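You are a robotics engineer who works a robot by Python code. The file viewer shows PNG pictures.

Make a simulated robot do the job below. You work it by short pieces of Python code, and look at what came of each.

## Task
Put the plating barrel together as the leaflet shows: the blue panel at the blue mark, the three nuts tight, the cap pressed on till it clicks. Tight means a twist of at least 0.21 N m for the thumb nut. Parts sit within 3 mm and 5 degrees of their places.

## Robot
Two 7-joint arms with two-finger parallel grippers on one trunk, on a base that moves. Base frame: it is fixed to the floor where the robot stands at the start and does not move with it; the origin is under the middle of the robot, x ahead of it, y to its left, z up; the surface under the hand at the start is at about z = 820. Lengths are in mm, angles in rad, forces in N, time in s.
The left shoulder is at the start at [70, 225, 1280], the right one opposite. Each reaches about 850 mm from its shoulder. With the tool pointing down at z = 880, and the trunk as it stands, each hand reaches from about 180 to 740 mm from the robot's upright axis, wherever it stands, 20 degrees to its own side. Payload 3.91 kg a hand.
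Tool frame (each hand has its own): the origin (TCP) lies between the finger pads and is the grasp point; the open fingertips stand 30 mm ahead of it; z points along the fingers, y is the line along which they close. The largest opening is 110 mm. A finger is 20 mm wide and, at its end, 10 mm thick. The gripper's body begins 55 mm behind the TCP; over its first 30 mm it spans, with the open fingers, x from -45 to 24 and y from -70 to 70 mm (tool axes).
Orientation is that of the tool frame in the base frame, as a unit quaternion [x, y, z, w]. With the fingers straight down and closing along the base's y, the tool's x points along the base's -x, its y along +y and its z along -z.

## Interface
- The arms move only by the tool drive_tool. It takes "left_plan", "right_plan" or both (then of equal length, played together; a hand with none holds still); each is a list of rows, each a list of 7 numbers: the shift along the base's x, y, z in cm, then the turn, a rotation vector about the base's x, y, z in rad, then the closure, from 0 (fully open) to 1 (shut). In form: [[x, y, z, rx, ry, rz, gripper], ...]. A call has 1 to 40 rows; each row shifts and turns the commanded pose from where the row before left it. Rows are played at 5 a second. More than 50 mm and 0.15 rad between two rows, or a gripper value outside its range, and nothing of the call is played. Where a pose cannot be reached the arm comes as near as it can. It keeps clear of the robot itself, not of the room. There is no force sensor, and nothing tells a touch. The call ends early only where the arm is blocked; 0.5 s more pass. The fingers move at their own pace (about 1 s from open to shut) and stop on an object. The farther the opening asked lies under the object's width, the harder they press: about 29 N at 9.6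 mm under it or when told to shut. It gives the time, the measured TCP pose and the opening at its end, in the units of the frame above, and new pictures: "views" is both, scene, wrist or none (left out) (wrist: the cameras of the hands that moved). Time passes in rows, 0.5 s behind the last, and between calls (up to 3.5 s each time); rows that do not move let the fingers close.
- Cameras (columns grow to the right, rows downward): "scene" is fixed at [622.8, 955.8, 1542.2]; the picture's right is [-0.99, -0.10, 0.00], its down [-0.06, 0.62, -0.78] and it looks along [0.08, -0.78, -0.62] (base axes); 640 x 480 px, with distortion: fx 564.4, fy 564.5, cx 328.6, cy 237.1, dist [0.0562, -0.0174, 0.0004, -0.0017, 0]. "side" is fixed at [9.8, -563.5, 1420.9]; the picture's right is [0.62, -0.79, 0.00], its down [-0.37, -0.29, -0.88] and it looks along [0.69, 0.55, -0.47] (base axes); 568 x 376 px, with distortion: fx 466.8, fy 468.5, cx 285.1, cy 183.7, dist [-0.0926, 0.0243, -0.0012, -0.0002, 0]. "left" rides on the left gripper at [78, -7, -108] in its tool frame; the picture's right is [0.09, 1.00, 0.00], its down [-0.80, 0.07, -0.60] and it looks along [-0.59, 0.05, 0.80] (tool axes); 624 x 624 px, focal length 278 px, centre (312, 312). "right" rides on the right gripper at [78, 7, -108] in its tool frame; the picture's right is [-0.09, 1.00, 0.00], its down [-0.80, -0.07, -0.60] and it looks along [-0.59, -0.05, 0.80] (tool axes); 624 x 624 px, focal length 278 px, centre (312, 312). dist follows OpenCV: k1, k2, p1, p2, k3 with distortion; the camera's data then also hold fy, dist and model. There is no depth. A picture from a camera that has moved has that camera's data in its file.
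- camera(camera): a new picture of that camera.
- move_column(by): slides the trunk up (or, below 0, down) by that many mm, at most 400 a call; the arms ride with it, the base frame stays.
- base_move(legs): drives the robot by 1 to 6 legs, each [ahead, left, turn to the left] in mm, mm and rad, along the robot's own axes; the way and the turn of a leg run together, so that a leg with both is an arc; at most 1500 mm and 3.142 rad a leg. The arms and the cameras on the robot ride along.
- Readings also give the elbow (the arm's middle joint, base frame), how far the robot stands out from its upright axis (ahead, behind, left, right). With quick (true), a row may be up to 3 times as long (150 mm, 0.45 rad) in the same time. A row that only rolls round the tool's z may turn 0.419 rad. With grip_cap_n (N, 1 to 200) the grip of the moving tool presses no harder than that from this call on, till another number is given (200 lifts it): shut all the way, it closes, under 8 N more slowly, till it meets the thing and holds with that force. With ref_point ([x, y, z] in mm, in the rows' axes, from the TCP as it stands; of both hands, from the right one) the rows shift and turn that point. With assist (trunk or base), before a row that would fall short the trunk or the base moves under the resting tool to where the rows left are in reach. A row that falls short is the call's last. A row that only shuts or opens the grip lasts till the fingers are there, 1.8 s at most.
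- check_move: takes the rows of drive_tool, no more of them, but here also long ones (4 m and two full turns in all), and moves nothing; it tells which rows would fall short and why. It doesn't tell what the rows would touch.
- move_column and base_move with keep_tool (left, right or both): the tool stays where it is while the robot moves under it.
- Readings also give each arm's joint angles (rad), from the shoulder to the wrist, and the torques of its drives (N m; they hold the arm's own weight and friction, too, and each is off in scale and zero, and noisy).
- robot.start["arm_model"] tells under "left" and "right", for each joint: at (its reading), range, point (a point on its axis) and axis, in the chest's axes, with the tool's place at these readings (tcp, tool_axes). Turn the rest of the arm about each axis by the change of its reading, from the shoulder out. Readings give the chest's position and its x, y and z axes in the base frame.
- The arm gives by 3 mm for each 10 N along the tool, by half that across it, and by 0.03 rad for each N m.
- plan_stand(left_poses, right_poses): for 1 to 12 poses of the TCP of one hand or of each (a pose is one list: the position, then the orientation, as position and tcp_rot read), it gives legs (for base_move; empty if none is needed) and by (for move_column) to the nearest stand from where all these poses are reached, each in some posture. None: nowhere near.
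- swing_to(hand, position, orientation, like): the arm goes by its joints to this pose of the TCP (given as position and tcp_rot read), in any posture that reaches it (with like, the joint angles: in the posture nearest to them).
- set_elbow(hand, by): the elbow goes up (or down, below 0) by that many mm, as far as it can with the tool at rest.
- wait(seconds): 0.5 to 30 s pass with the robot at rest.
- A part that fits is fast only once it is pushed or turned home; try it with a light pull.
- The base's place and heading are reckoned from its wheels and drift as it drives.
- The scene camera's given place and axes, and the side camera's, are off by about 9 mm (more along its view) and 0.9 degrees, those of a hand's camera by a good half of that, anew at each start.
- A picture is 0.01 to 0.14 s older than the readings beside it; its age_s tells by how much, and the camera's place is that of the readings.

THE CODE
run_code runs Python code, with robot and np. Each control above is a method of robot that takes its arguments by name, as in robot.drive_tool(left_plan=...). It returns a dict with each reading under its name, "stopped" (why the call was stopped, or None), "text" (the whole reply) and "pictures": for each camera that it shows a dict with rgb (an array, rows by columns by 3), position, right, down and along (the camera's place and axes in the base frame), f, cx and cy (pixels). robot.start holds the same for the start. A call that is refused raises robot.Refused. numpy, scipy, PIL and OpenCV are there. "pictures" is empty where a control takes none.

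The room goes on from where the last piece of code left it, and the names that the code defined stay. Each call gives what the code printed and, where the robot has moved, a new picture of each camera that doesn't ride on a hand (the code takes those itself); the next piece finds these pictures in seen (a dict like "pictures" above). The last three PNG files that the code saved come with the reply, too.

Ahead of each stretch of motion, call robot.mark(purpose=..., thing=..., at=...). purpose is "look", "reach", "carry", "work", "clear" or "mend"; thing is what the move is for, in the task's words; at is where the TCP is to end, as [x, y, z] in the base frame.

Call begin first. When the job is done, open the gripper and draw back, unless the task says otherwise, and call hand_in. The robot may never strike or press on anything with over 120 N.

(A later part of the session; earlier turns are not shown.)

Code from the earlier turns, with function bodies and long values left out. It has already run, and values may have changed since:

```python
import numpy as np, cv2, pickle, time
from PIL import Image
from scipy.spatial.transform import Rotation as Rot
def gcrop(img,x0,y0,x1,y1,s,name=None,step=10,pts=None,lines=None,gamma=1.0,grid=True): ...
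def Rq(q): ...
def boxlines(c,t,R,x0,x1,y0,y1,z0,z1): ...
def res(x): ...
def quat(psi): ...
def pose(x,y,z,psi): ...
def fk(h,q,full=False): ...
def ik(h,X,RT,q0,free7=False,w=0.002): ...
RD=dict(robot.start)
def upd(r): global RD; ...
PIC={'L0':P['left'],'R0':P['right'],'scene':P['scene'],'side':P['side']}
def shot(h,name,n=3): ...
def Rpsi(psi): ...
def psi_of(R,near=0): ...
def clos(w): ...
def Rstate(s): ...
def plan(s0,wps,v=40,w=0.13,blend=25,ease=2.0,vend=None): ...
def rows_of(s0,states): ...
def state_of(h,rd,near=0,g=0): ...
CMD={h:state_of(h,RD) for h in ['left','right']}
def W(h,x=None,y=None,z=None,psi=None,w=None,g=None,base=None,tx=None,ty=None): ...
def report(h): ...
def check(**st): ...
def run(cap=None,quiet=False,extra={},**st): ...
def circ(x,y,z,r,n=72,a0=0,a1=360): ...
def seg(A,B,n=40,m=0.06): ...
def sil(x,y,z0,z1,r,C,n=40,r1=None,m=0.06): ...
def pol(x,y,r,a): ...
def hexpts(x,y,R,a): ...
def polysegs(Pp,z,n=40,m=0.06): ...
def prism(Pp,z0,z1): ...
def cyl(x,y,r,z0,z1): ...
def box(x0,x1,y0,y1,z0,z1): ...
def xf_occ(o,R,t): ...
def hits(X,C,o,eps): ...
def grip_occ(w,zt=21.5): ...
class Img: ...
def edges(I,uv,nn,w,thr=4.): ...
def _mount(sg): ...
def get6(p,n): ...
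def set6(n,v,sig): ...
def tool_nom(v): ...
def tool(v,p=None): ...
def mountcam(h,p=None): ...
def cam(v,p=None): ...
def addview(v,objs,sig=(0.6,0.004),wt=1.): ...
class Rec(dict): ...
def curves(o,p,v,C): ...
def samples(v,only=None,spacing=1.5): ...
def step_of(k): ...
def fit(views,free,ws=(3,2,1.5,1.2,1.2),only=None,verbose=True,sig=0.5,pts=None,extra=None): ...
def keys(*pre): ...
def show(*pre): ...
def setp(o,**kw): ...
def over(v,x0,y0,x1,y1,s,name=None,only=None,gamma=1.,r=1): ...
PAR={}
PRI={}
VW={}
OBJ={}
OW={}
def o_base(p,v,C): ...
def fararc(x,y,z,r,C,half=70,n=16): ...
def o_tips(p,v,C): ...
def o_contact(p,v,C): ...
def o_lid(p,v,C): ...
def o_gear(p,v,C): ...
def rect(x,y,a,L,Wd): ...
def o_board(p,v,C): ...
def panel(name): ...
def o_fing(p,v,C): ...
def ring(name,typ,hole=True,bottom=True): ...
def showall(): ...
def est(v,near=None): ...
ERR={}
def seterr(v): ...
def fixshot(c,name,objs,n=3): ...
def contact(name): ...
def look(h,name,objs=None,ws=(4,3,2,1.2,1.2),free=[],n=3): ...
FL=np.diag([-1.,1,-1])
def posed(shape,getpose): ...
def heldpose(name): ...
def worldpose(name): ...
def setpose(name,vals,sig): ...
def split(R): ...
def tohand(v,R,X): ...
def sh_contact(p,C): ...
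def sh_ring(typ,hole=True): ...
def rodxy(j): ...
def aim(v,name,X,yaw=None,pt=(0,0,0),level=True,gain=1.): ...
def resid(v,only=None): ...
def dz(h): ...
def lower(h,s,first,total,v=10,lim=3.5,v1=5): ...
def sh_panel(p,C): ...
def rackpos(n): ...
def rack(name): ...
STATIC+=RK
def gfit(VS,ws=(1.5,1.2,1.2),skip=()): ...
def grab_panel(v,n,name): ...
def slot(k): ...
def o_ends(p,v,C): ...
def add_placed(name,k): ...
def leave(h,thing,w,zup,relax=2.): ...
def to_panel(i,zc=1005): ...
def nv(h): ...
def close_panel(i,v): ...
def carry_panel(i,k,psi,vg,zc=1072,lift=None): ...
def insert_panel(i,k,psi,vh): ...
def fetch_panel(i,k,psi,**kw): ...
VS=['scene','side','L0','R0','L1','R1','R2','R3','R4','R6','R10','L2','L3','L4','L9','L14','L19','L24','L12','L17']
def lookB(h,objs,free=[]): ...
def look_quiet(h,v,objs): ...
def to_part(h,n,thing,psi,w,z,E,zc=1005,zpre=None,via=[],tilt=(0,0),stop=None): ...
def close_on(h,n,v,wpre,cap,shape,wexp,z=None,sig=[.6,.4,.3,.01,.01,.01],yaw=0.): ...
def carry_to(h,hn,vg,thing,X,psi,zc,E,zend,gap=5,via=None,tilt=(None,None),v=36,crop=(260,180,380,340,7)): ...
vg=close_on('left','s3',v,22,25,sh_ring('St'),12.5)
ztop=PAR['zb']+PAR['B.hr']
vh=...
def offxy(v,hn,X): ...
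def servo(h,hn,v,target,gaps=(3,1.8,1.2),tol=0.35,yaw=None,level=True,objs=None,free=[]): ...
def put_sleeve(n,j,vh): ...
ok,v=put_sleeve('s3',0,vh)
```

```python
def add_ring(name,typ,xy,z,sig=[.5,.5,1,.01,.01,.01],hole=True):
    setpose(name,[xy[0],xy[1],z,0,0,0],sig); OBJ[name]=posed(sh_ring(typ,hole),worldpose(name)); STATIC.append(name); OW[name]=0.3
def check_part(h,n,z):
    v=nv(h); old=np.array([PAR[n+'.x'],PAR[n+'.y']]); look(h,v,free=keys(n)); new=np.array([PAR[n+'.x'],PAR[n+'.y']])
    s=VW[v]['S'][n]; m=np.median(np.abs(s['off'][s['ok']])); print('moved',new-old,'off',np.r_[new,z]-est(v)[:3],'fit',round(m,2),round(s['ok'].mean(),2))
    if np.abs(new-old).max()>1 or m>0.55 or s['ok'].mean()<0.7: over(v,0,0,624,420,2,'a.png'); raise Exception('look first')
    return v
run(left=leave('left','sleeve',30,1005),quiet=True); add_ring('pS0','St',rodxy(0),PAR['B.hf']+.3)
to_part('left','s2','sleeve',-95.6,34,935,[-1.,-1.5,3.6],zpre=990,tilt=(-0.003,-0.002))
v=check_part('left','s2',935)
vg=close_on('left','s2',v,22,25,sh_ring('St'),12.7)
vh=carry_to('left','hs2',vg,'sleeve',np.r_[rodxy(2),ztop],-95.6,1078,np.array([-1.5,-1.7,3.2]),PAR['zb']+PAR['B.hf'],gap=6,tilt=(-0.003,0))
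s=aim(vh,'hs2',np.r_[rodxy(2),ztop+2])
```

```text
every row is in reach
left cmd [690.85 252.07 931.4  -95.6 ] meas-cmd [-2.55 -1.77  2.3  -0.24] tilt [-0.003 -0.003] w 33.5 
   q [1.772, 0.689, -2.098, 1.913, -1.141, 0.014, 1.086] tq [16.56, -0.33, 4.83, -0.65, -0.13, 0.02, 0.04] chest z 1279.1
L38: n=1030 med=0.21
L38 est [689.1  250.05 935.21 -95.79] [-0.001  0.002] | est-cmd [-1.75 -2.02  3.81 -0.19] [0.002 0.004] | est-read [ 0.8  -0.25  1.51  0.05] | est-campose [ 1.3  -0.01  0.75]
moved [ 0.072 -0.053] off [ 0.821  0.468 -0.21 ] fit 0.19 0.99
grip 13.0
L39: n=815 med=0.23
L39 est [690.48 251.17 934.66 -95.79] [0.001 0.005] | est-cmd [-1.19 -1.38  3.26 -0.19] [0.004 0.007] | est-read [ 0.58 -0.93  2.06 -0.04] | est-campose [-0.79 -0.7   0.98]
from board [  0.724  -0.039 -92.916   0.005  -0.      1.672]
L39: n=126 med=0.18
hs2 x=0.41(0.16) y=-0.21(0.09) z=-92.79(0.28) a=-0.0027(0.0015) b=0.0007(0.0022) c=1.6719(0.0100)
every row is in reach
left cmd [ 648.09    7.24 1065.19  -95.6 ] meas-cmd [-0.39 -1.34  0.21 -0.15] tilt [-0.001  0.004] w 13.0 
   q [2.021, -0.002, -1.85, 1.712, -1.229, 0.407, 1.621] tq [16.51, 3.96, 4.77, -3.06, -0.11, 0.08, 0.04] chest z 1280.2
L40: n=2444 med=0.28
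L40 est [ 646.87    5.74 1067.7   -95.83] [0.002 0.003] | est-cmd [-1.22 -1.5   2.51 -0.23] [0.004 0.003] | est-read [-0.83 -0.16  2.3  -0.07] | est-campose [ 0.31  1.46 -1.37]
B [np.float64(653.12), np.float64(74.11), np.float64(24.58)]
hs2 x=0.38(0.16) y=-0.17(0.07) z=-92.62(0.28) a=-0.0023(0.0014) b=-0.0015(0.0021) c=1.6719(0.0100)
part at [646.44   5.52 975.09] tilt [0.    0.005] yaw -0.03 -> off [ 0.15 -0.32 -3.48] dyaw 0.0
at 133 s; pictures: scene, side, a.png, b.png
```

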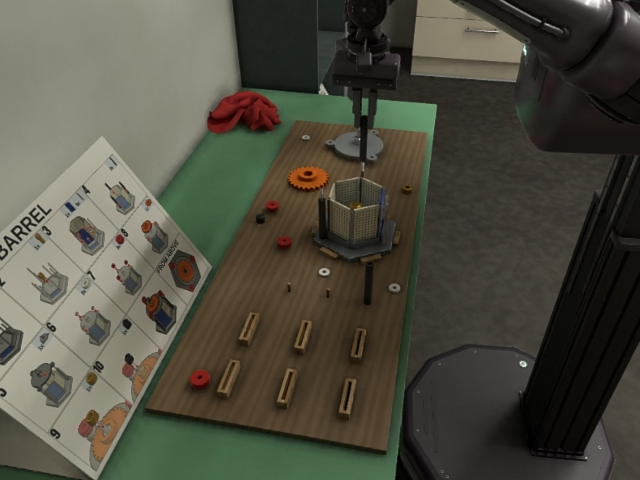

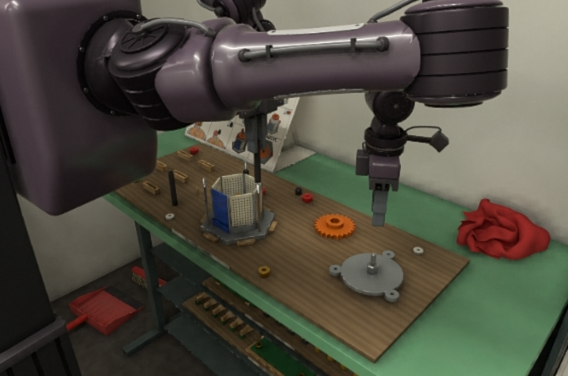

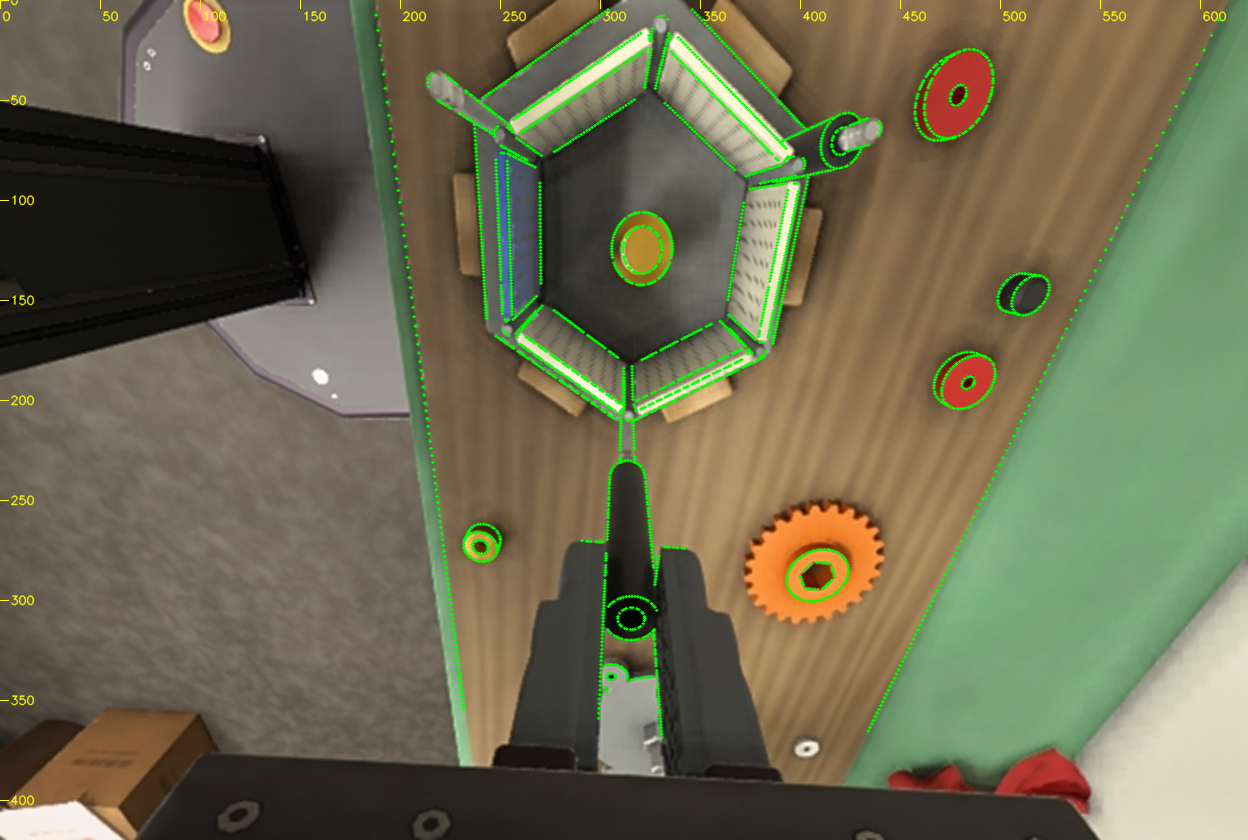

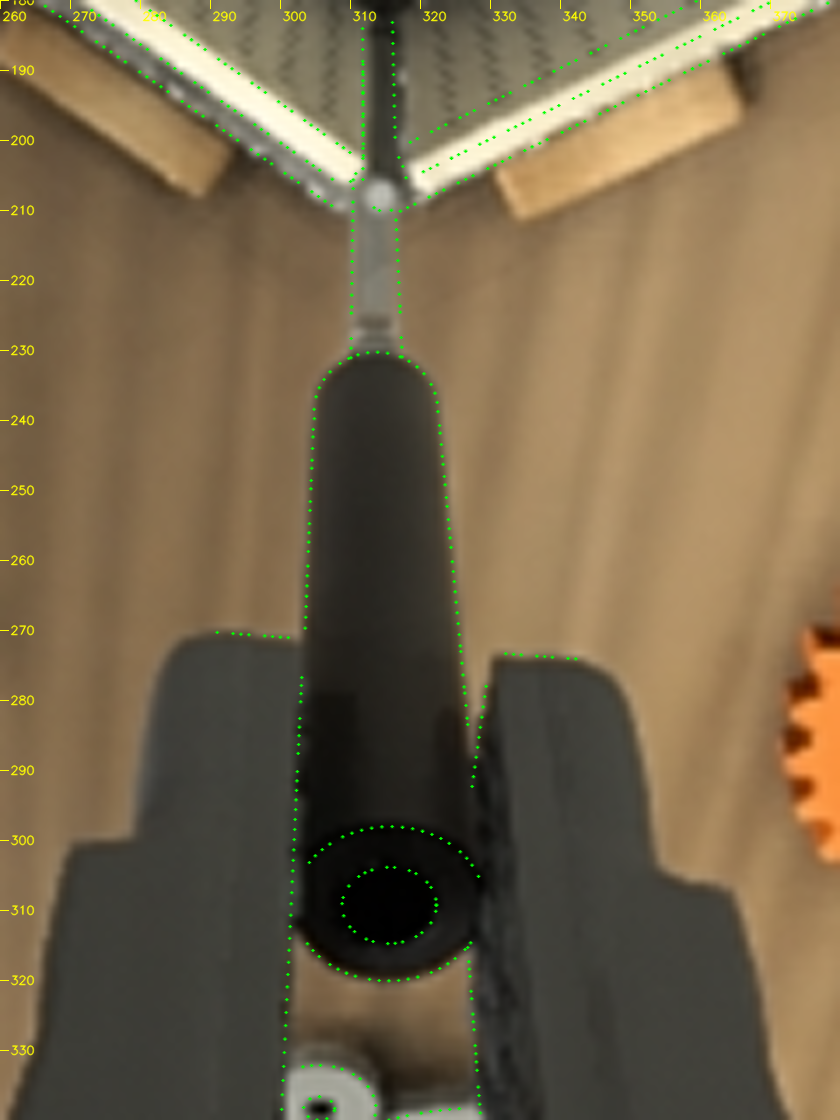

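```python
QS=[f'Q{k}' for k in range(6)]
def leans(vs):
    for q_ in QS: OW[q_]=1
    fit(vs,keys(*QS),only=QS,ws=(3,2,1.5,1.2))
    for k,q_ in enumerate(QS):
        OW[q_]=0.1; R,t=worldpose(q_)(PAR,None); top=t+R@[0,0,PAR['Pt.H']]; n=pol(0,0,1,slot(k)[1])
        print(q_,'top apothem',round((top[:2]-[PAR['B.x'],PAR['B.y']])@n,2),'top z',round(top[2]-PAR['zb'],2))
leans([vh,'L34'])
def servo(h,hn,v,target,gaps=(3,1.8,1.2),tol=0.4,yaw=None,level=True,objs=None,free=[]):
    for i,g in enumerate(gaps):
        X=np.array(target()); o,gap=offxy(v,hn,X)
        if np.linalg.norm(o)<tol: break
        s=aim(v,hn,X+[0,0,min(g,gap)],yaw=None if yaw is None else yaw(),level=level and i==0)
        run(quiet=True,**{h:[s]}); v=lookB(h,(STATIC if objs is None else objs)+[hn],free)
    X=np.array(target()); s=aim(v,hn,X,yaw=None if yaw is None else yaw(),level=False); o,gap=offxy(v,hn,X)
    if np.linalg.norm(o)<0.25: s[:2]=CMD[h][:2]
    return v,s,np.linalg.norm(o)
ok,v=put_sleeve('s2',2,vh); print(ok)
```

```text
L40: n=725 med=0.11 | L34: n=325 med=0.14
Q0 top apothem 47.69 top z 102.06
Q1 top apothem 47.78 top z 101.47
Q2 top apothem 48.5 top z 100.43
Q3 top apothem 47.71 top z 101.63
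Q4 top apothem 44.47 top z 100.35
Q5 top apothem 47.66 top z 101.34
part at [646.44   5.52 975.09] tilt [0.    0.005] yaw -0.03 -> off [ 0.15 -0.32 -5.48] dyaw 0.0
after first: dz 1.59 [16.05, 3.88, 4.56, -2.88, -0.08, 0.02, 0.08]
left cmd [648.24   6.92 941.27 -95.6 ] meas-cmd [-1.74 -2.22  3.43 -0.08] tilt [0.002 0.004] w 13.0 
   q [1.791, -0.08, -2.033, 1.627, -1.08, 0.192, 1.604] tq [15.13, 1.77, 3.61, -1.79, -0.04, -0.16, 0.0] chest z 1281.2
L41: n=2185 med=0.33
L41 est [647.04   5.38 946.09 -95.84] [0.001 0.002] | est-cmd [-1.2  -1.54  4.82 -0.24] [0.004 0.002] | est-read [ 0.54  0.68  1.39 -0.17] | est-campose [-0.56  1.59 -0.07]
B [np.float64(652.73), np.float64(74.31), np.float64(24.62)]
part at [646.61   5.11 853.47] tilt [-0.     0.005] yaw -0.05 -> off [-0.36  0.29 -0.81] dyaw 0.0
True
at 136 s; pictures: scene, side, b.png
```

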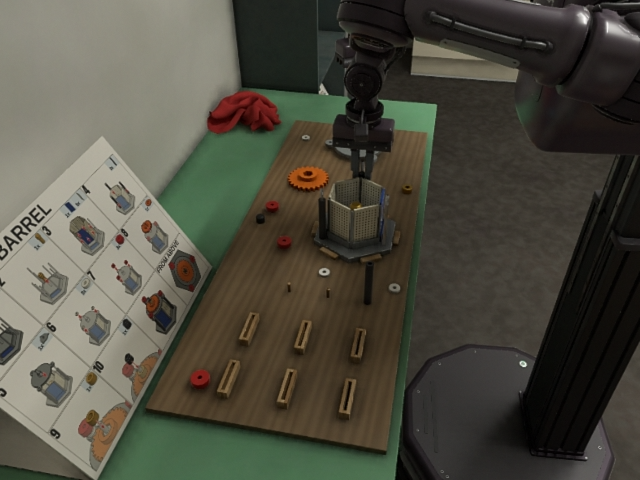

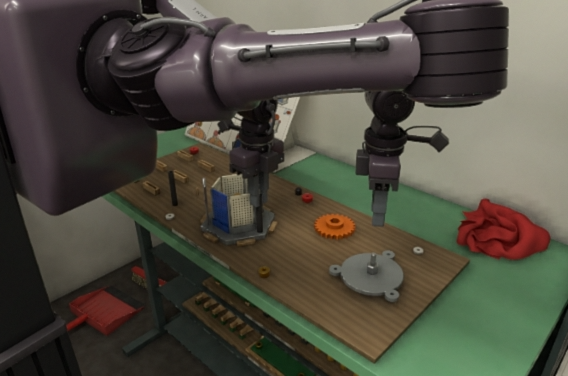

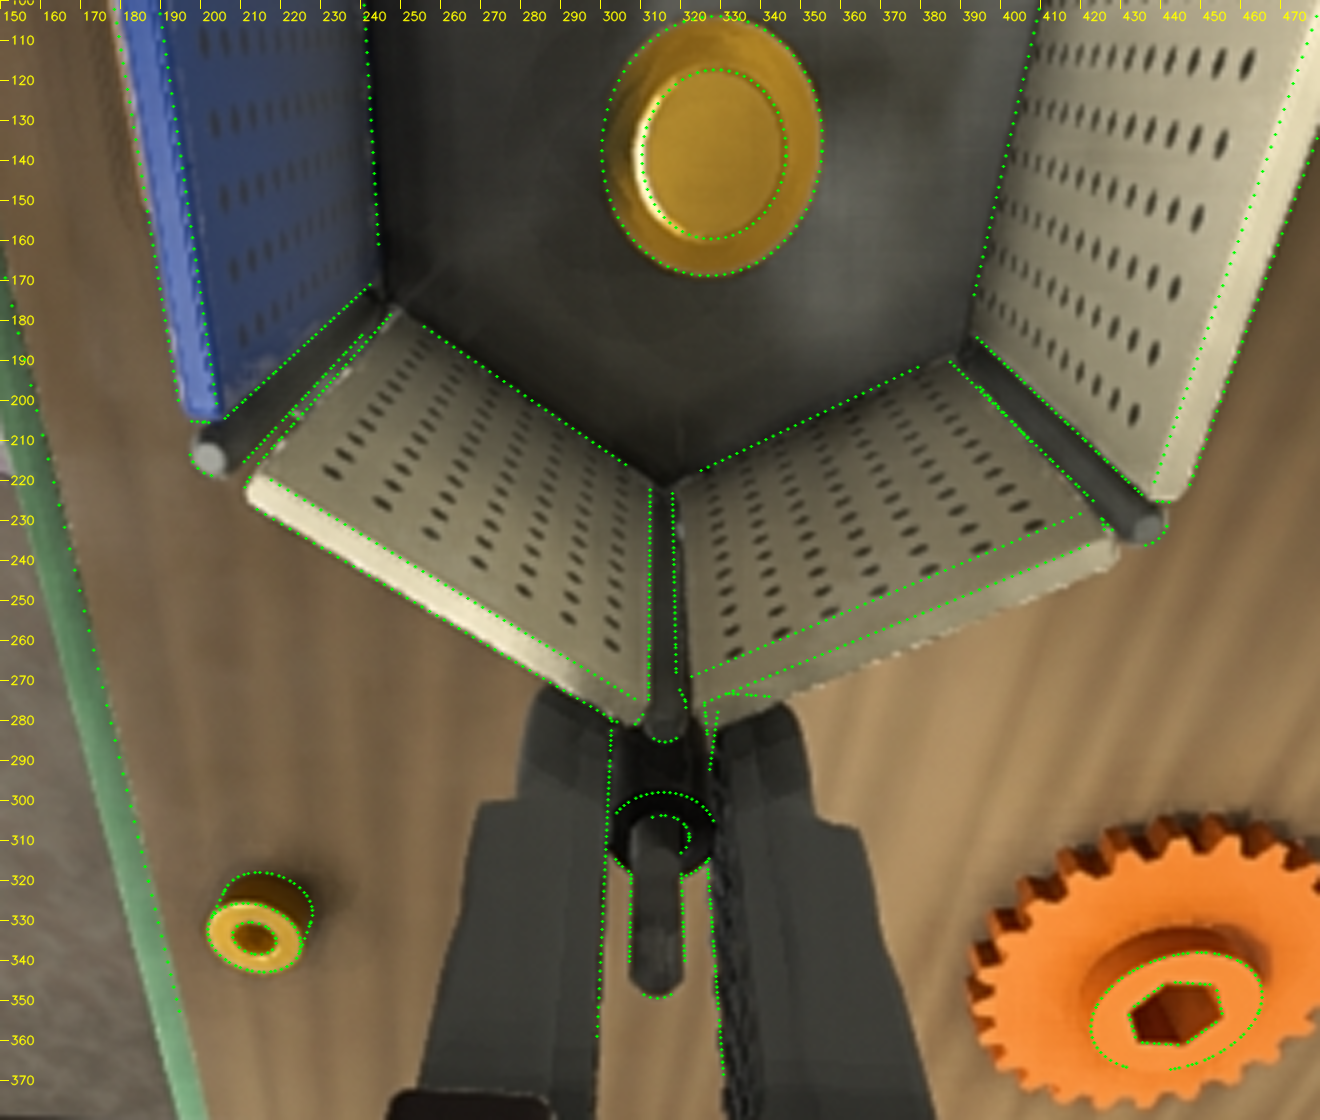

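```python
q,a=slot(4); setpose('Q4',[q[0],q[1],PAR['B.hf']+.6,0,0,np.radians(a-90)],[.7,.7,1,.04,.04,.01])
run(left=leave('left','sleeve',30,1005),quiet=True); add_ring('pS2','St',rodxy(2),PAR['B.hf']+.5)
to_part('left','s1','sleeve',-45,34,935,[-1.5,-1.8,3.6],zpre=995,tilt=(-0.003,-0.002))
v=check_part('left','s1',935)
vg=close_on('left','s1',v,22,25,sh_ring('St'),12.7)
vh=carry_to('left','hs1',vg,'sleeve',np.r_[rodxy(1),ztop],-35.6,1078,np.array([-1.3,-1.9,3.2]),PAR['zb']+PAR['B.hf'],gap=6,tilt=(-0.001,-0.003))
s=aim(vh,'hs1',np.r_[rodxy(1),ztop+2])
```

```text
every row is in reach
left cmd [621.95 259.07 931.4  -45.  ] meas-cmd [-0.95 -2.87  0.9   0.23] tilt [-0.     0.004] w 34.2 
   q [1.812, 0.777, -2.175, 2.152, -1.112, -0.086, 2.091] tq [14.67, -0.12, 4.2, 0.37, -0.15, 0.1, 0.02] chest z 1282.0
L42: n=1069 med=0.21
L42 est [621.17 256.73 933.3  -44.92] [-0.002  0.002] | est-cmd [-0.78 -2.35  1.9   0.08] [0.001 0.004] | est-read [ 0.17  0.53  1.   -0.15] | est-campose [-1.87  1.17  0.73]
moved [-0.412 -0.01 ] off [-1.133  0.536  1.701] fit 0.21 0.99
grip 12.9
L43: n=890 med=0.20
L43 est [620.46 257.75 934.34 -44.93] [-0.004  0.006] | est-cmd [-0.35 -1.86  2.94  0.07] [-0.002  0.008] | est-read [-0.44 -0.35  1.34 -0.16] | est-campose [-0.66 -0.96  0.34]
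from board [  0.14    0.035 -92.598   0.007  -0.001   0.784]
L43: n=130 med=0.16
hs1 x=0.36(0.16) y=0.03(0.10) z=-92.55(0.28) a=0.0011(0.0017) b=-0.0011(0.0022) c=0.7842(0.0100)
every row is in reach
left cmd [ 597.28  116.47 1064.96  -35.6 ] meas-cmd [-0.98 -1.87  1.84 -0.04] tilt [-0.006  0.002] w 12.9 
   q [2.112, 0.356, -1.89, 2.176, -1.176, 0.344, 2.758] tq [14.6, 1.71, 4.23, -2.6, -0.14, 0.1, 0.06] chest z 1281.1
L44: n=1953 med=0.22
L44 est [ 596.97  114.24 1068.47  -35.74] [-0.007  0.001] | est-cmd [-0.31 -2.23  3.51 -0.14] [-0.006  0.004] | est-read [ 0.67 -0.36  1.67 -0.1 ] | est-campose [-1.03  0.44 -1.13]
B [np.float64(652.83), np.float64(74.19), np.float64(24.68)]
hs1 x=0.51(0.17) y=0.28(0.08) z=-92.49(0.28) a=0.0040(0.0015) b=-0.0034(0.0022) c=0.7842(0.0100)
part at [597.44 113.52 975.98] tilt [-0.006 -0.004] yaw 9.19 -> off [-1.09  0.68 -4.38] dyaw 0.0
at 144 s; pictures: scene, side, a.png, b.png
```

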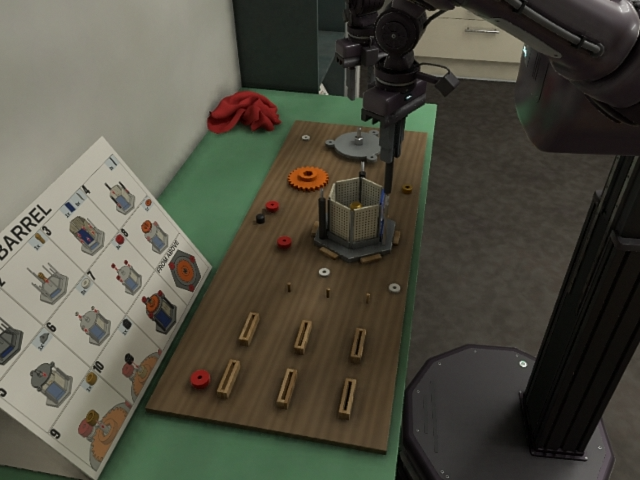

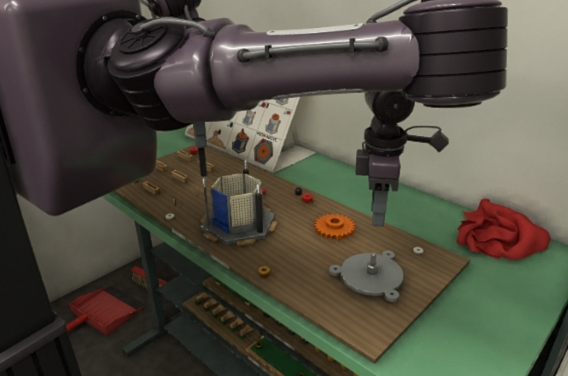

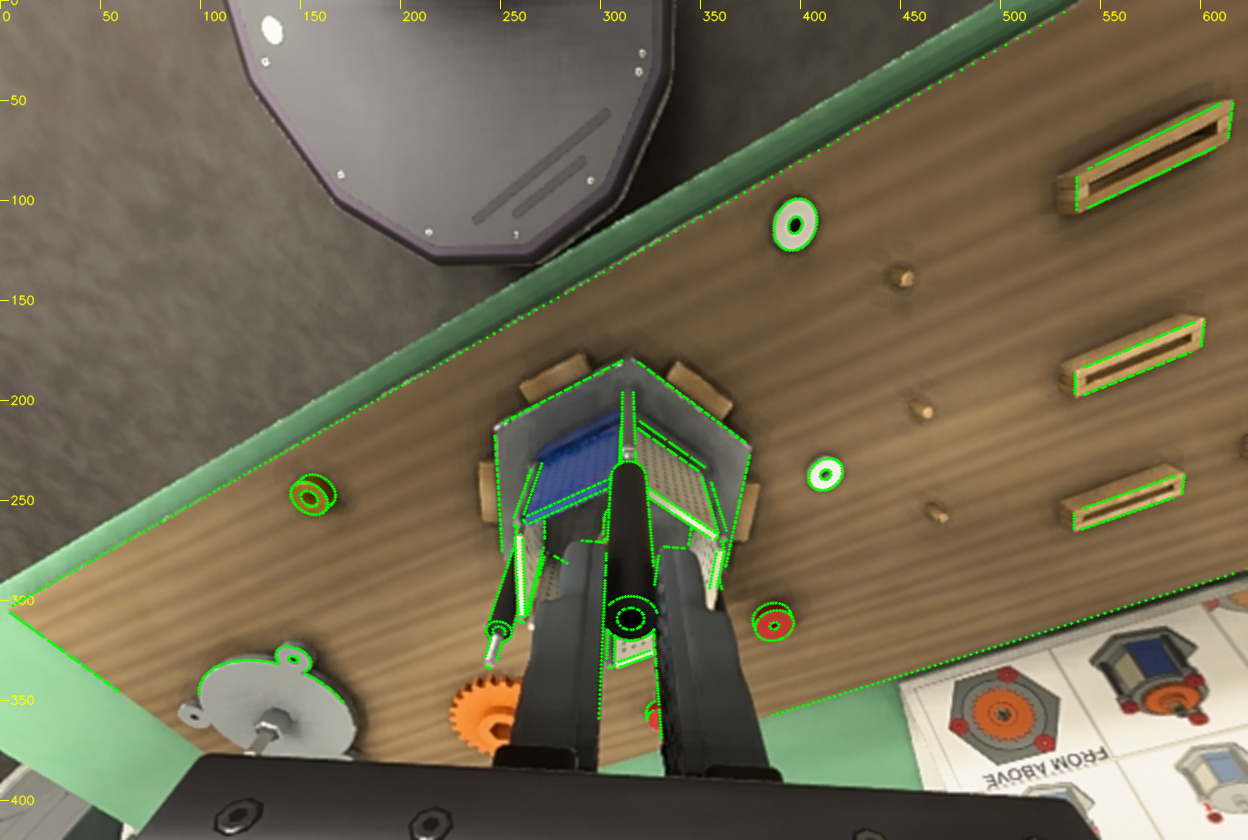

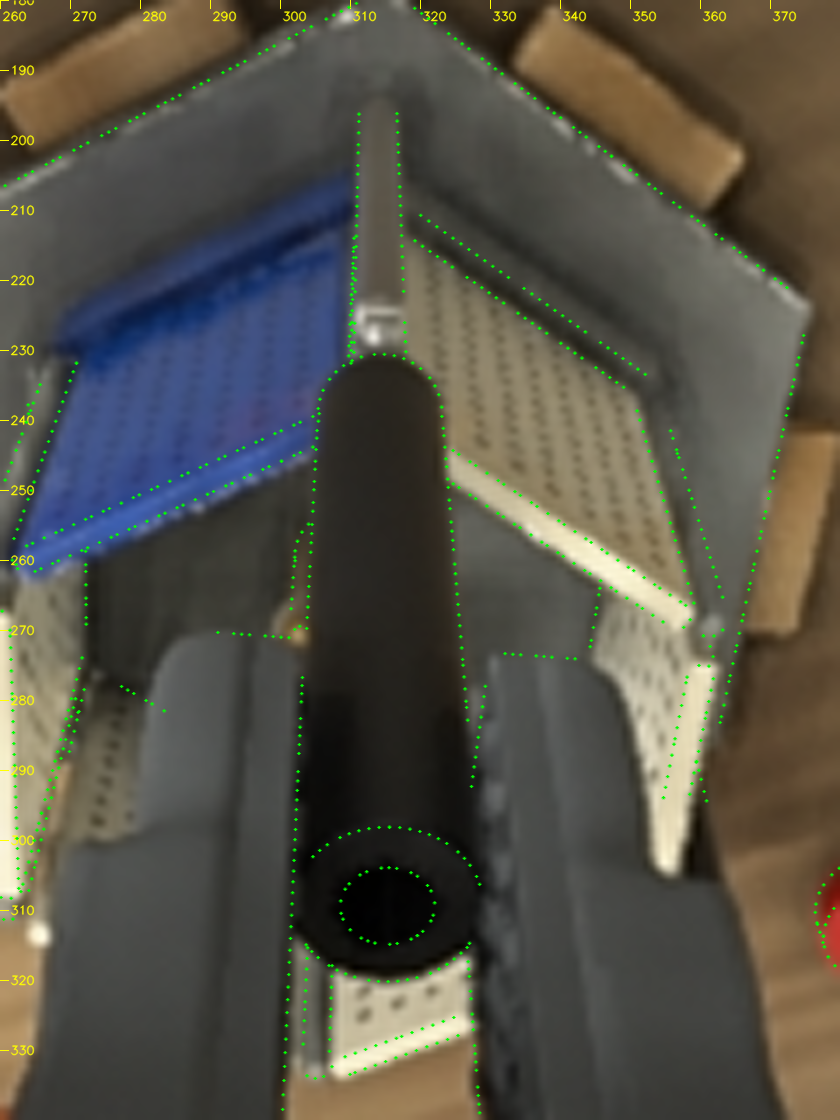

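```python
ok,v=put_sleeve('s1',1,vh); print(ok)
```

```text
part at [597.44 113.52 975.98] tilt [-0.006 -0.004] yaw 9.19 -> off [-1.09  0.68 -3.38] dyaw 0.0
L45: n=1934 med=0.23
L45 est [ 595.81  114.81 1065.81  -35.75] [0.003 0.003] | est-cmd [-0.76 -1.82  4.23 -0.15] [-0.002  0.002] | est-read [1.01 0.61 1.71 0.  ] | est-campose [-1.07  1.08  0.04]
B [np.float64(652.87), np.float64(74.21), np.float64(24.61)]
part at [596.15 115.03 973.32] tilt [ 0.004 -0.003] yaw 9.19 -> off [ 0.3  -0.74 -1.92] dyaw 0.0
L46: n=1927 med=0.22
L46 est [ 595.87  114.65 1064.16  -35.77] [0.003 0.003] | est-cmd [-0.99 -1.23  4.5  -0.16] [-0.002  0.002] | est-read [ 0.27  0.45  1.96 -0.13] | est-campose [0.28 0.92 0.07]
B [np.float64(652.87), np.float64(74.14), np.float64(24.58)]
part at [596.16 114.88 971.67] tilt [ 0.004 -0.002] yaw 9.17 -> off [ 0.31 -0.62 -0.86] dyaw 0.0
L47: n=1925 med=0.23
L47 est [ 596.03  114.49 1063.03  -35.77] [0.003 0.003] | est-cmd [-1.14 -0.78  4.24 -0.17] [-0.002  0.002] | est-read [ 0.73  0.89  1.43 -0.02] | est-campose [-1.18  0.28  0.76]
B [np.float64(652.84), np.float64(74.17), np.float64(24.62)]
part at [596.32 114.7  970.54] tilt [ 0.004 -0.002] yaw 9.16 -> off [ 0.09 -0.45 -0.94] dyaw 0.0
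after first: dz 2.05 [14.47, 1.71, 4.12, -2.6, -0.07, 0.03, 0.03]
left cmd [597.26 114.81 939.41 -35.6 ] meas-cmd [-0.06 -1.11  3.49 -0.15] tilt [0.007 0.002] w 12.9 
   q [1.866, 0.234, -2.107, 2.068, -1.037, 0.044, 2.714] tq [13.81, 0.95, 3.36, -0.74, 0.1, -0.06, 0.02] chest z 1278.8
L48: n=1082 med=0.25
L48 est [597.11 113.5  945.55 -35.77] [0.006 0.006] | est-cmd [-0.15 -1.31  6.14 -0.17] [0.001 0.005] | est-read [-0.09 -0.2   2.65 -0.02] | est-campose [-0.28  0.82 -0.42]
B [np.float64(652.97), np.float64(73.93), np.float64(24.79)]
part at [597.17 113.97 853.06] tilt [0.007 0.001] yaw 9.16 -> off [-0.75 -0.13 -0.4 ] dyaw 0.0
True
at 148 s; pictures: scene, side, b.png
```

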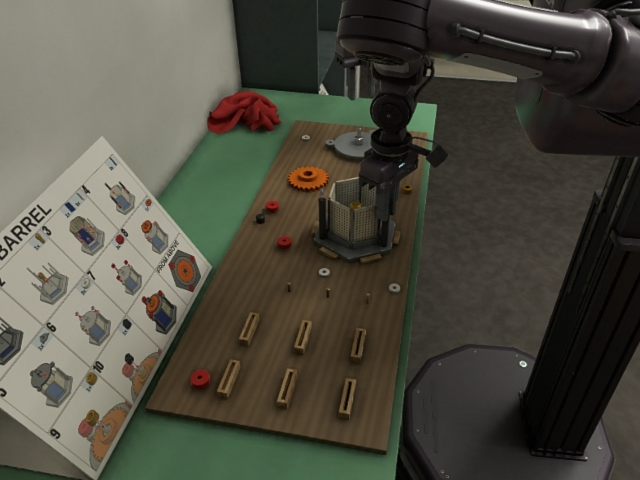

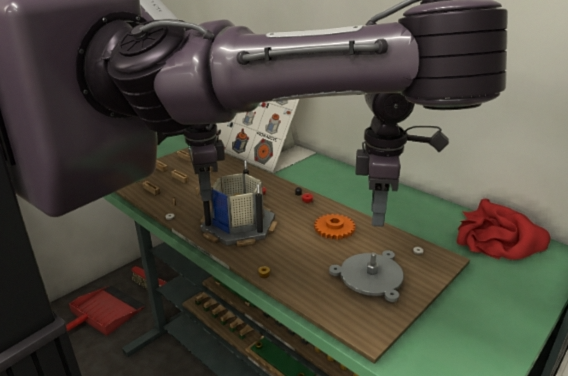

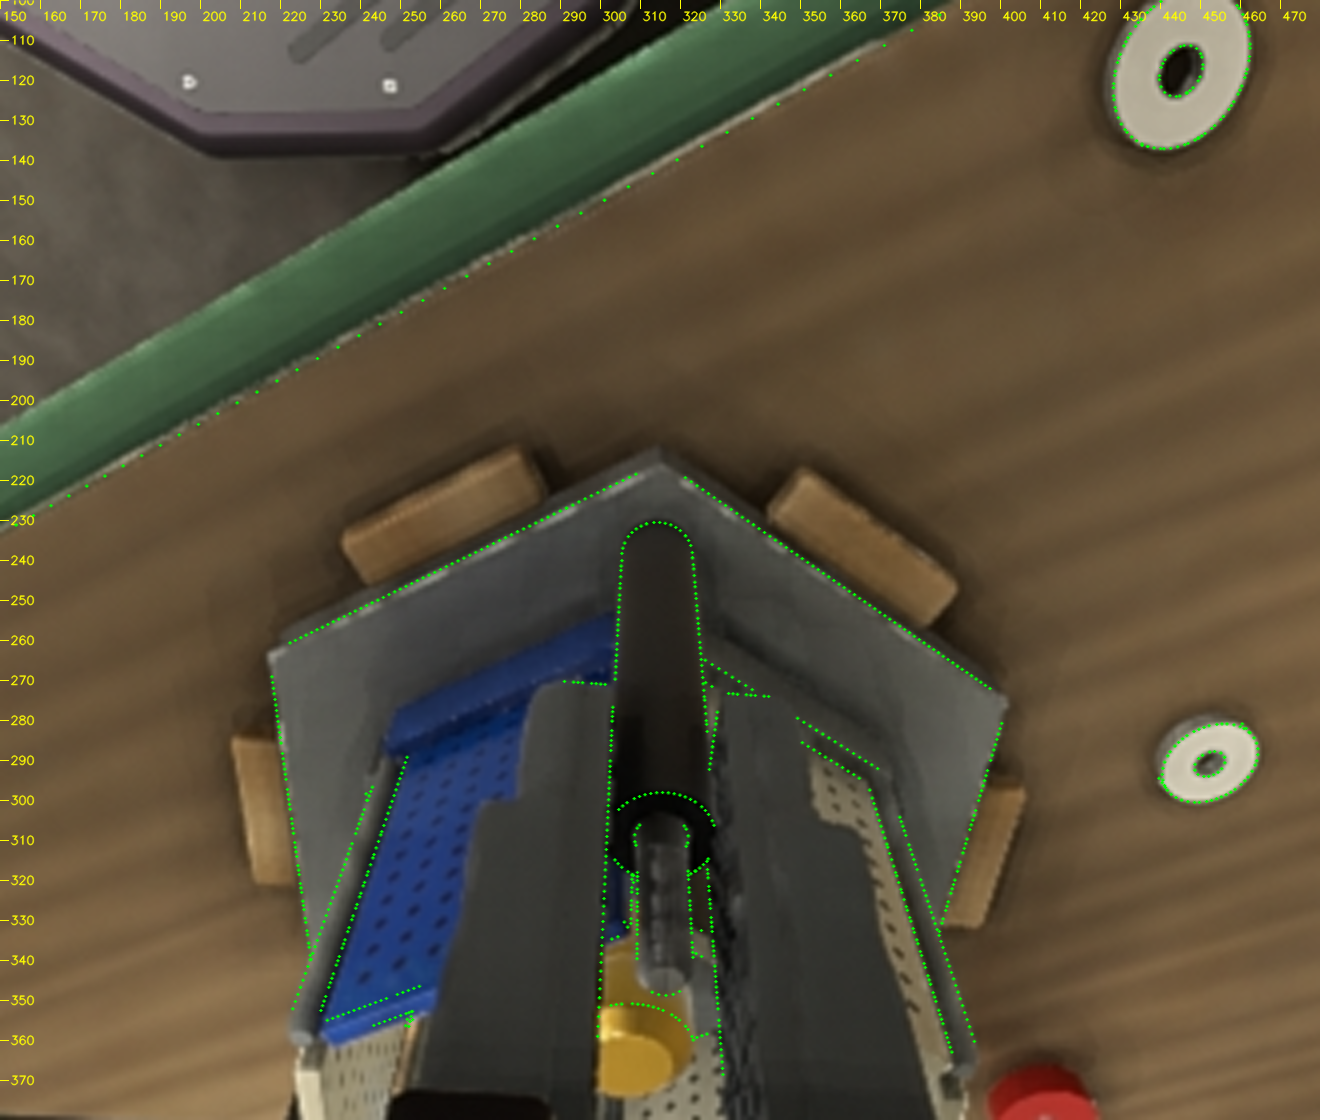

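```python
st=leave('left','sleeve',30,1005)
robot.mark(purpose='clear',thing='sleeve',at=[580,300,1000])
st+=plan(st[-1],[W('left',z=1010,w=34),W('left',580,300,1000,-60,w=36,tx=-0.003,ty=-0.002)],v=40,blend=20,ease=3)
check(left=st); run(left=st); add_ring('pS1','St',rodxy(1),PAR['B.hf']+.5)
def sh_lid(p,C):
    z=p['Dt.h']; th=p['Dt.t']; cs=[];oc=[cyl(0,0,p['Dt.r'],z-th,z)]
    for j in range(3):
        q=pol(0,0,p['Dt.Re'],120*j)
        cs+=[circ(0,0,z,p['Dt.r'],100,120*j+10,120*j+110),circ(q[0],q[1],z,p['Dt.re'],60,120*j-130,120*j+130),circ(q[0],q[1],z,p['Dt.ri'],30),circ(q[0],q[1],z-th,p['Dt.re'],60,120*j-130,120*j+130)]
        oc.append(cyl(q[0],q[1],p['Dt.re'],z-th,z))
    Hx=hexpts(0,0,p['Dt.Rh'],30); zh=z+p['Dt.hh']; zs=z+p['Dt.hs']
    cs+=polysegs(Hx,z,14,0.15)+polysegs(Hx,zh-1,14,0.15)+sil(0,0,zh+1,zs-2,p['Dt.rs'],C,24)+[fararc(0,0,zs,p['Dt.rs']-0.7,C,60,10)]
    oc+=[prism(Hx,z,zh-1),cyl(0,0,p['Dt.rs']-0.7,z,zs),cyl(0,0,p['Dt.rs'],z,zs-1)]
    return cs,oc
setp('Dt',t=8,Rh=11.3,hh=16,hs=42,rs=5)
def o_lid2(p,v,C):
    R=Rot.from_euler('z',p['D.yaw'],degrees=True).as_matrix(); t=np.array([p['D.x'],p['D.y'],p['zb']]); cs,oc=sh_lid(p,R.T@(C-t)); return [a@R.T+t for a in cs],[xf_occ(o,R,t) for o in oc]
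OBJ['D']=o_lid2
LV=['side','scene','R0','R1','R10','L9','L19','L24','L34','R4']
fit(LV,['Dt.t','Dt.Rh','Dt.hh','Dt.hs','Dt.rs'],only=['D'],ws=(2.5,2,1.5,1.2,1.2)); show('Dt','D')
ims=[over('R10',270,180,350,260,7),over('R1',115,30,195,110,7)]
Image.fromarray(np.hstack(ims)).save('a.png')
over('L34',430,290,560,390,9,'b.png',gamma=0.8); gcrop(PIC['side']['rgb'],320,240,420,310,12,'c.png',gamma=0.6);
```

```text
every row is in reach
left cmd [ 580.  300. 1000.  -60.] meas-cmd [-2.8  -0.8   2.1  -0.41] tilt [-0.002  0.008] w 35.7 
   q [2.161, 0.997, -2.288, 2.414, -1.208, 0.061, 1.834] tq [11.33, -2.91, 3.68, -0.49, -0.17, 0.1, 0.08] chest z 1280.6
side: n=219 med=0.21 | scene: n=167 med=0.13 | R0: n=291 med=0.15 | R1: n=471 med=0.16 | R10: n=539 med=0.21 | L9: n=362 med=0.19 | L19: n=208 med=0.20 | L24: n=220 med=0.24 | L34: n=281 med=0.17 | R4: n=163 med=0.22
Dt h=15.56(0.09) r=59.56(0.06) Re=69.25(0.08) re=12.40(0.03) ri=3.41(0.03) t=7.97(0.11) Rh=11.29(0.07) hh=17.68(0.12) hs=41.92(0.26) rs=4.79(0.08)
D x=666.37(0.36) y=-259.37(0.40) yaw=-0.08(0.05)
at 151 s; pictures: scene, side, a.png, b.png, c.png
```

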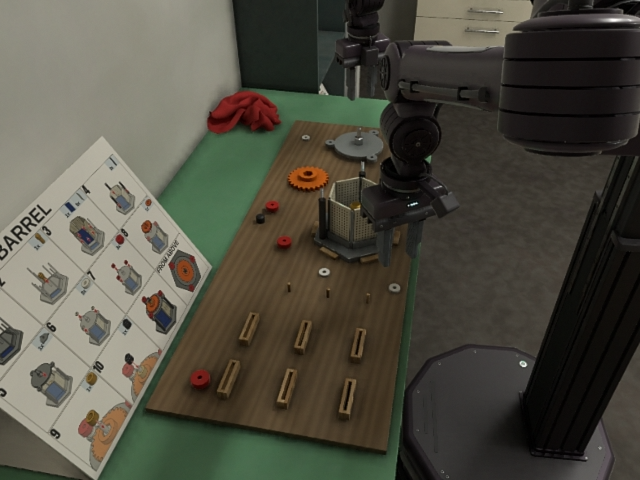

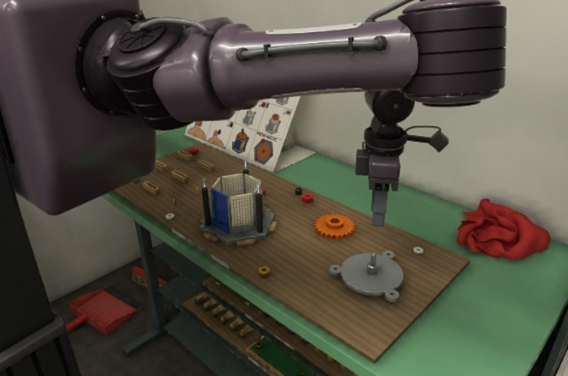

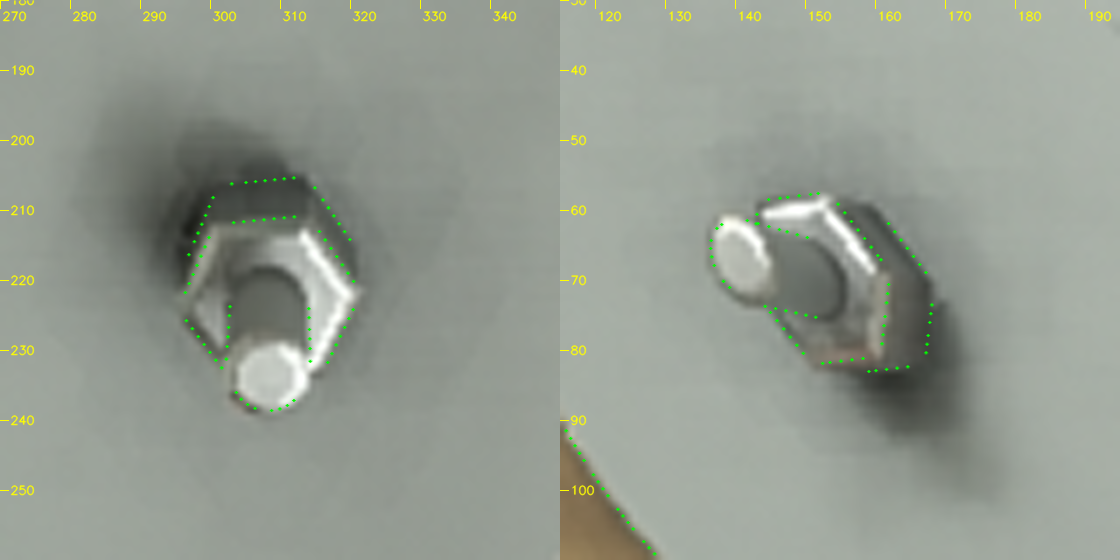

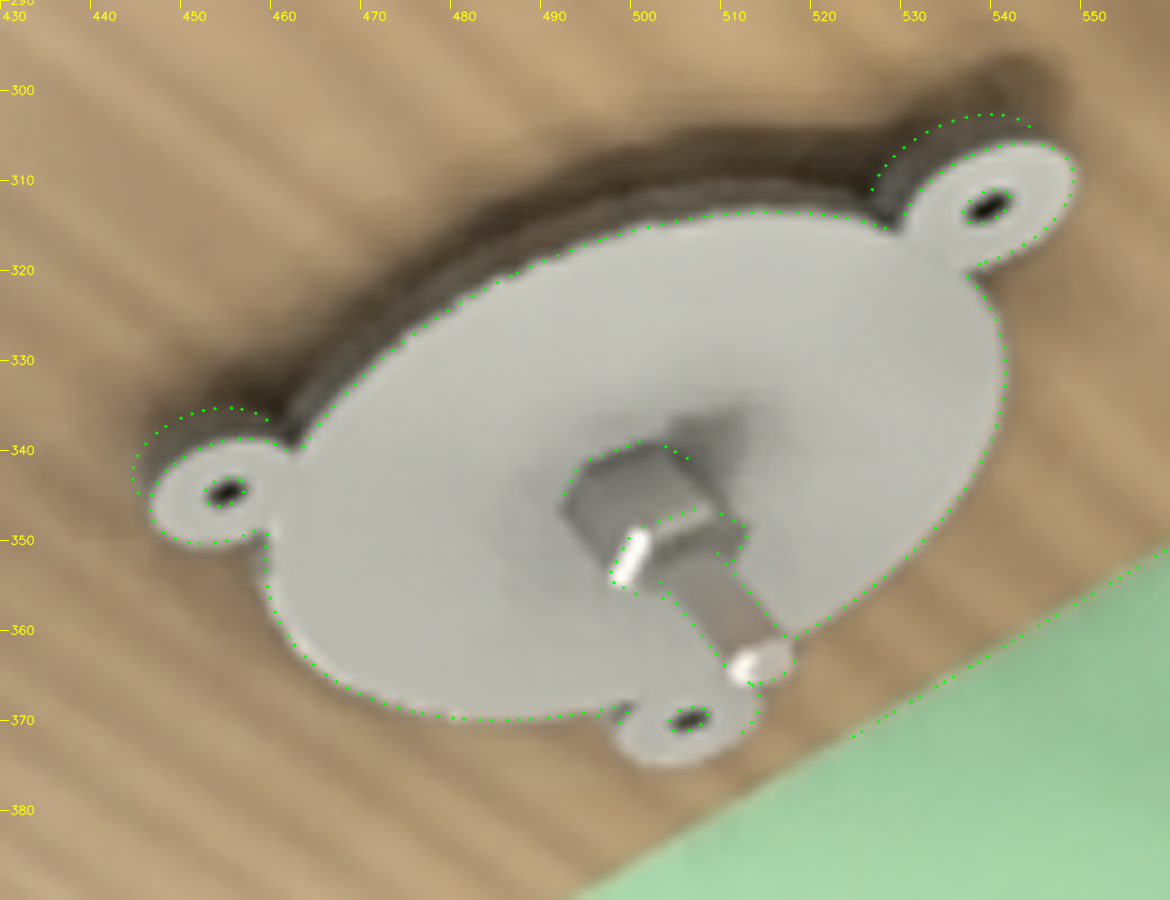

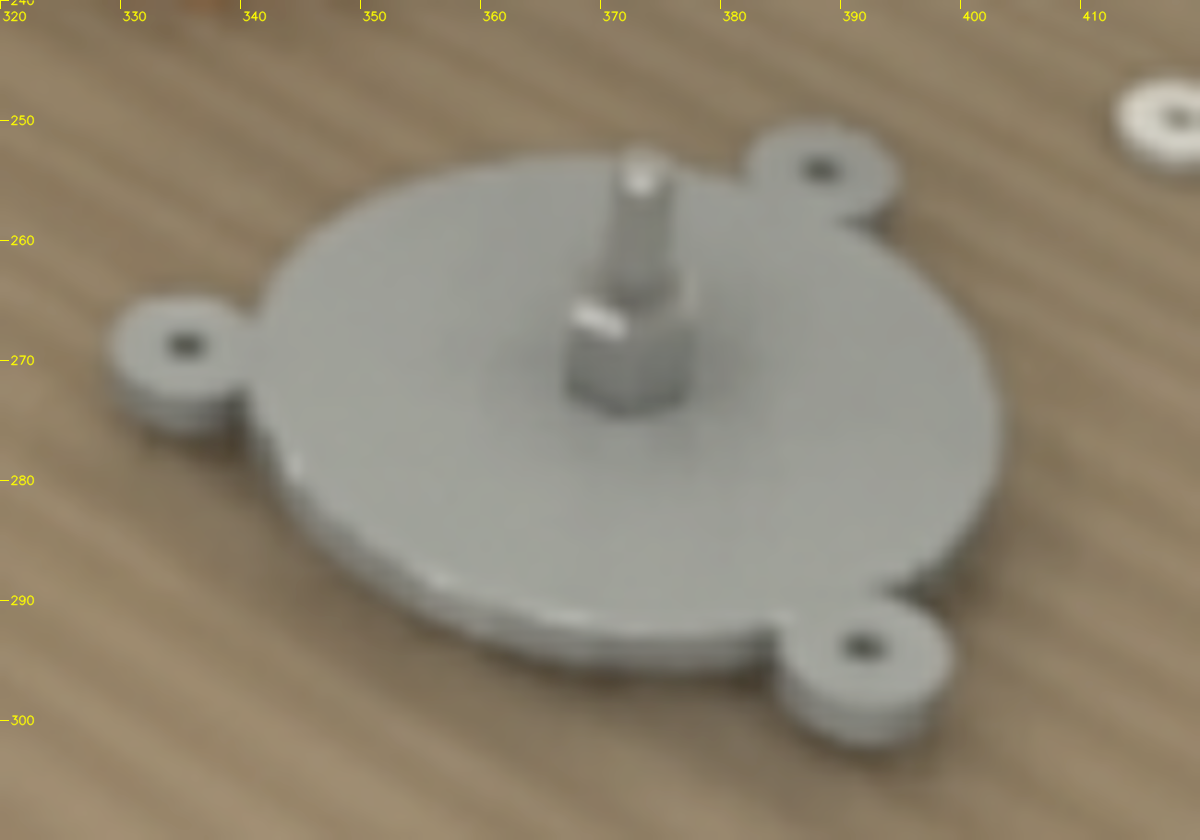

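```python
Bnow={k:PAR[k] for k in ['B.x','B.y','B.yaw']}
PAR.update({'B.x':652.72,'B.y':74.01,'B.yaw':24.45})
for vv in ['R8','R9']:
    fit([vv],keys(vv),ws=(2,1.5,1.2),only=[o for o in VW[vv]['objs'] if o!='hK']); fit([vv],keys('hK'),only=['hK'],ws=(1.5,1.2)); aim(vv,'hK',[PAR['B.x'],PAR['B.y'],PAR['zb']+PAR['B.hw']],level=False)
PAR.update(Bnow); seterr('R10')
zl=PAR['zb']+PAR['Dt.h']+3+PAR['zt']
e=ERR['right']
robot.mark(purpose='reach',thing='lid',at=[PAR['D.x'],PAR['D.y'],zl])
b=W('right',PAR['D.x']-e[0],PAR['D.y']-e[1],930,150,w=40,tx=0.002,ty=-0.002)
st=plan(CMD['right'],[b,W('right',base=b,z=zl+1-e[2])],v=30,blend=15,ease=3); check(right=st); run(right=st)
v=nv('right'); look('right',v); print('off',np.array([PAR['D.x'],PAR['D.y'],zl])-est(v)[:3])
over(v,0,0,624,420,2,'a.png');
```

```text
R8: n=1900 med=0.29
R8: n=168 med=0.22
part at [653.01  73.98 869.92] tilt [ 0.002 -0.002] yaw -20.43 -> off [-0.29  0.03 -0.41] dyaw 0.0
R9: n=1796 med=0.27
R9: n=141 med=0.26
part at [653.29  73.92 868.67] tilt [ 0.002 -0.01 ] yaw -20.46 -> off [-0.57  0.09  0.85] dyaw 0.0
R10 est [ 665.27 -258.78 1001.    119.96] [-0.002  0.001] | est-cmd [-2.73  1.22  1.   -0.04] [-0.002  0.001] | est-read [-1.23  0.82  2.2  -0.04] | est-campose [0.3  0.53 2.08]
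every row is in reach
right cmd [ 669.1  -260.59  882.21  150.  ] meas-cmd [-1.3   0.19  1.99 -0.27] tilt [-0.001 -0.002] w 40.1 
   q [1.667, 1.166, -2.138, 1.847, -1.094, -0.091, -0.393] tq [11.11, -0.8, 7.78, -0.12, -0.09, -0.07, 0.12] chest z 1278.3
R11: n=846 med=0.27
R11 est [ 667.41 -259.53  885.51  149.75] [0.004 0.002] | est-cmd [-1.69  1.06  3.3  -0.25] [0.002 0.004] | est-read [-0.39  0.87  1.31  0.02] | est-campose [0.71 2.03 1.39]
off [-1.042  0.159 -3.3  ]
at 153 s; pictures: scene, side, a.png
```

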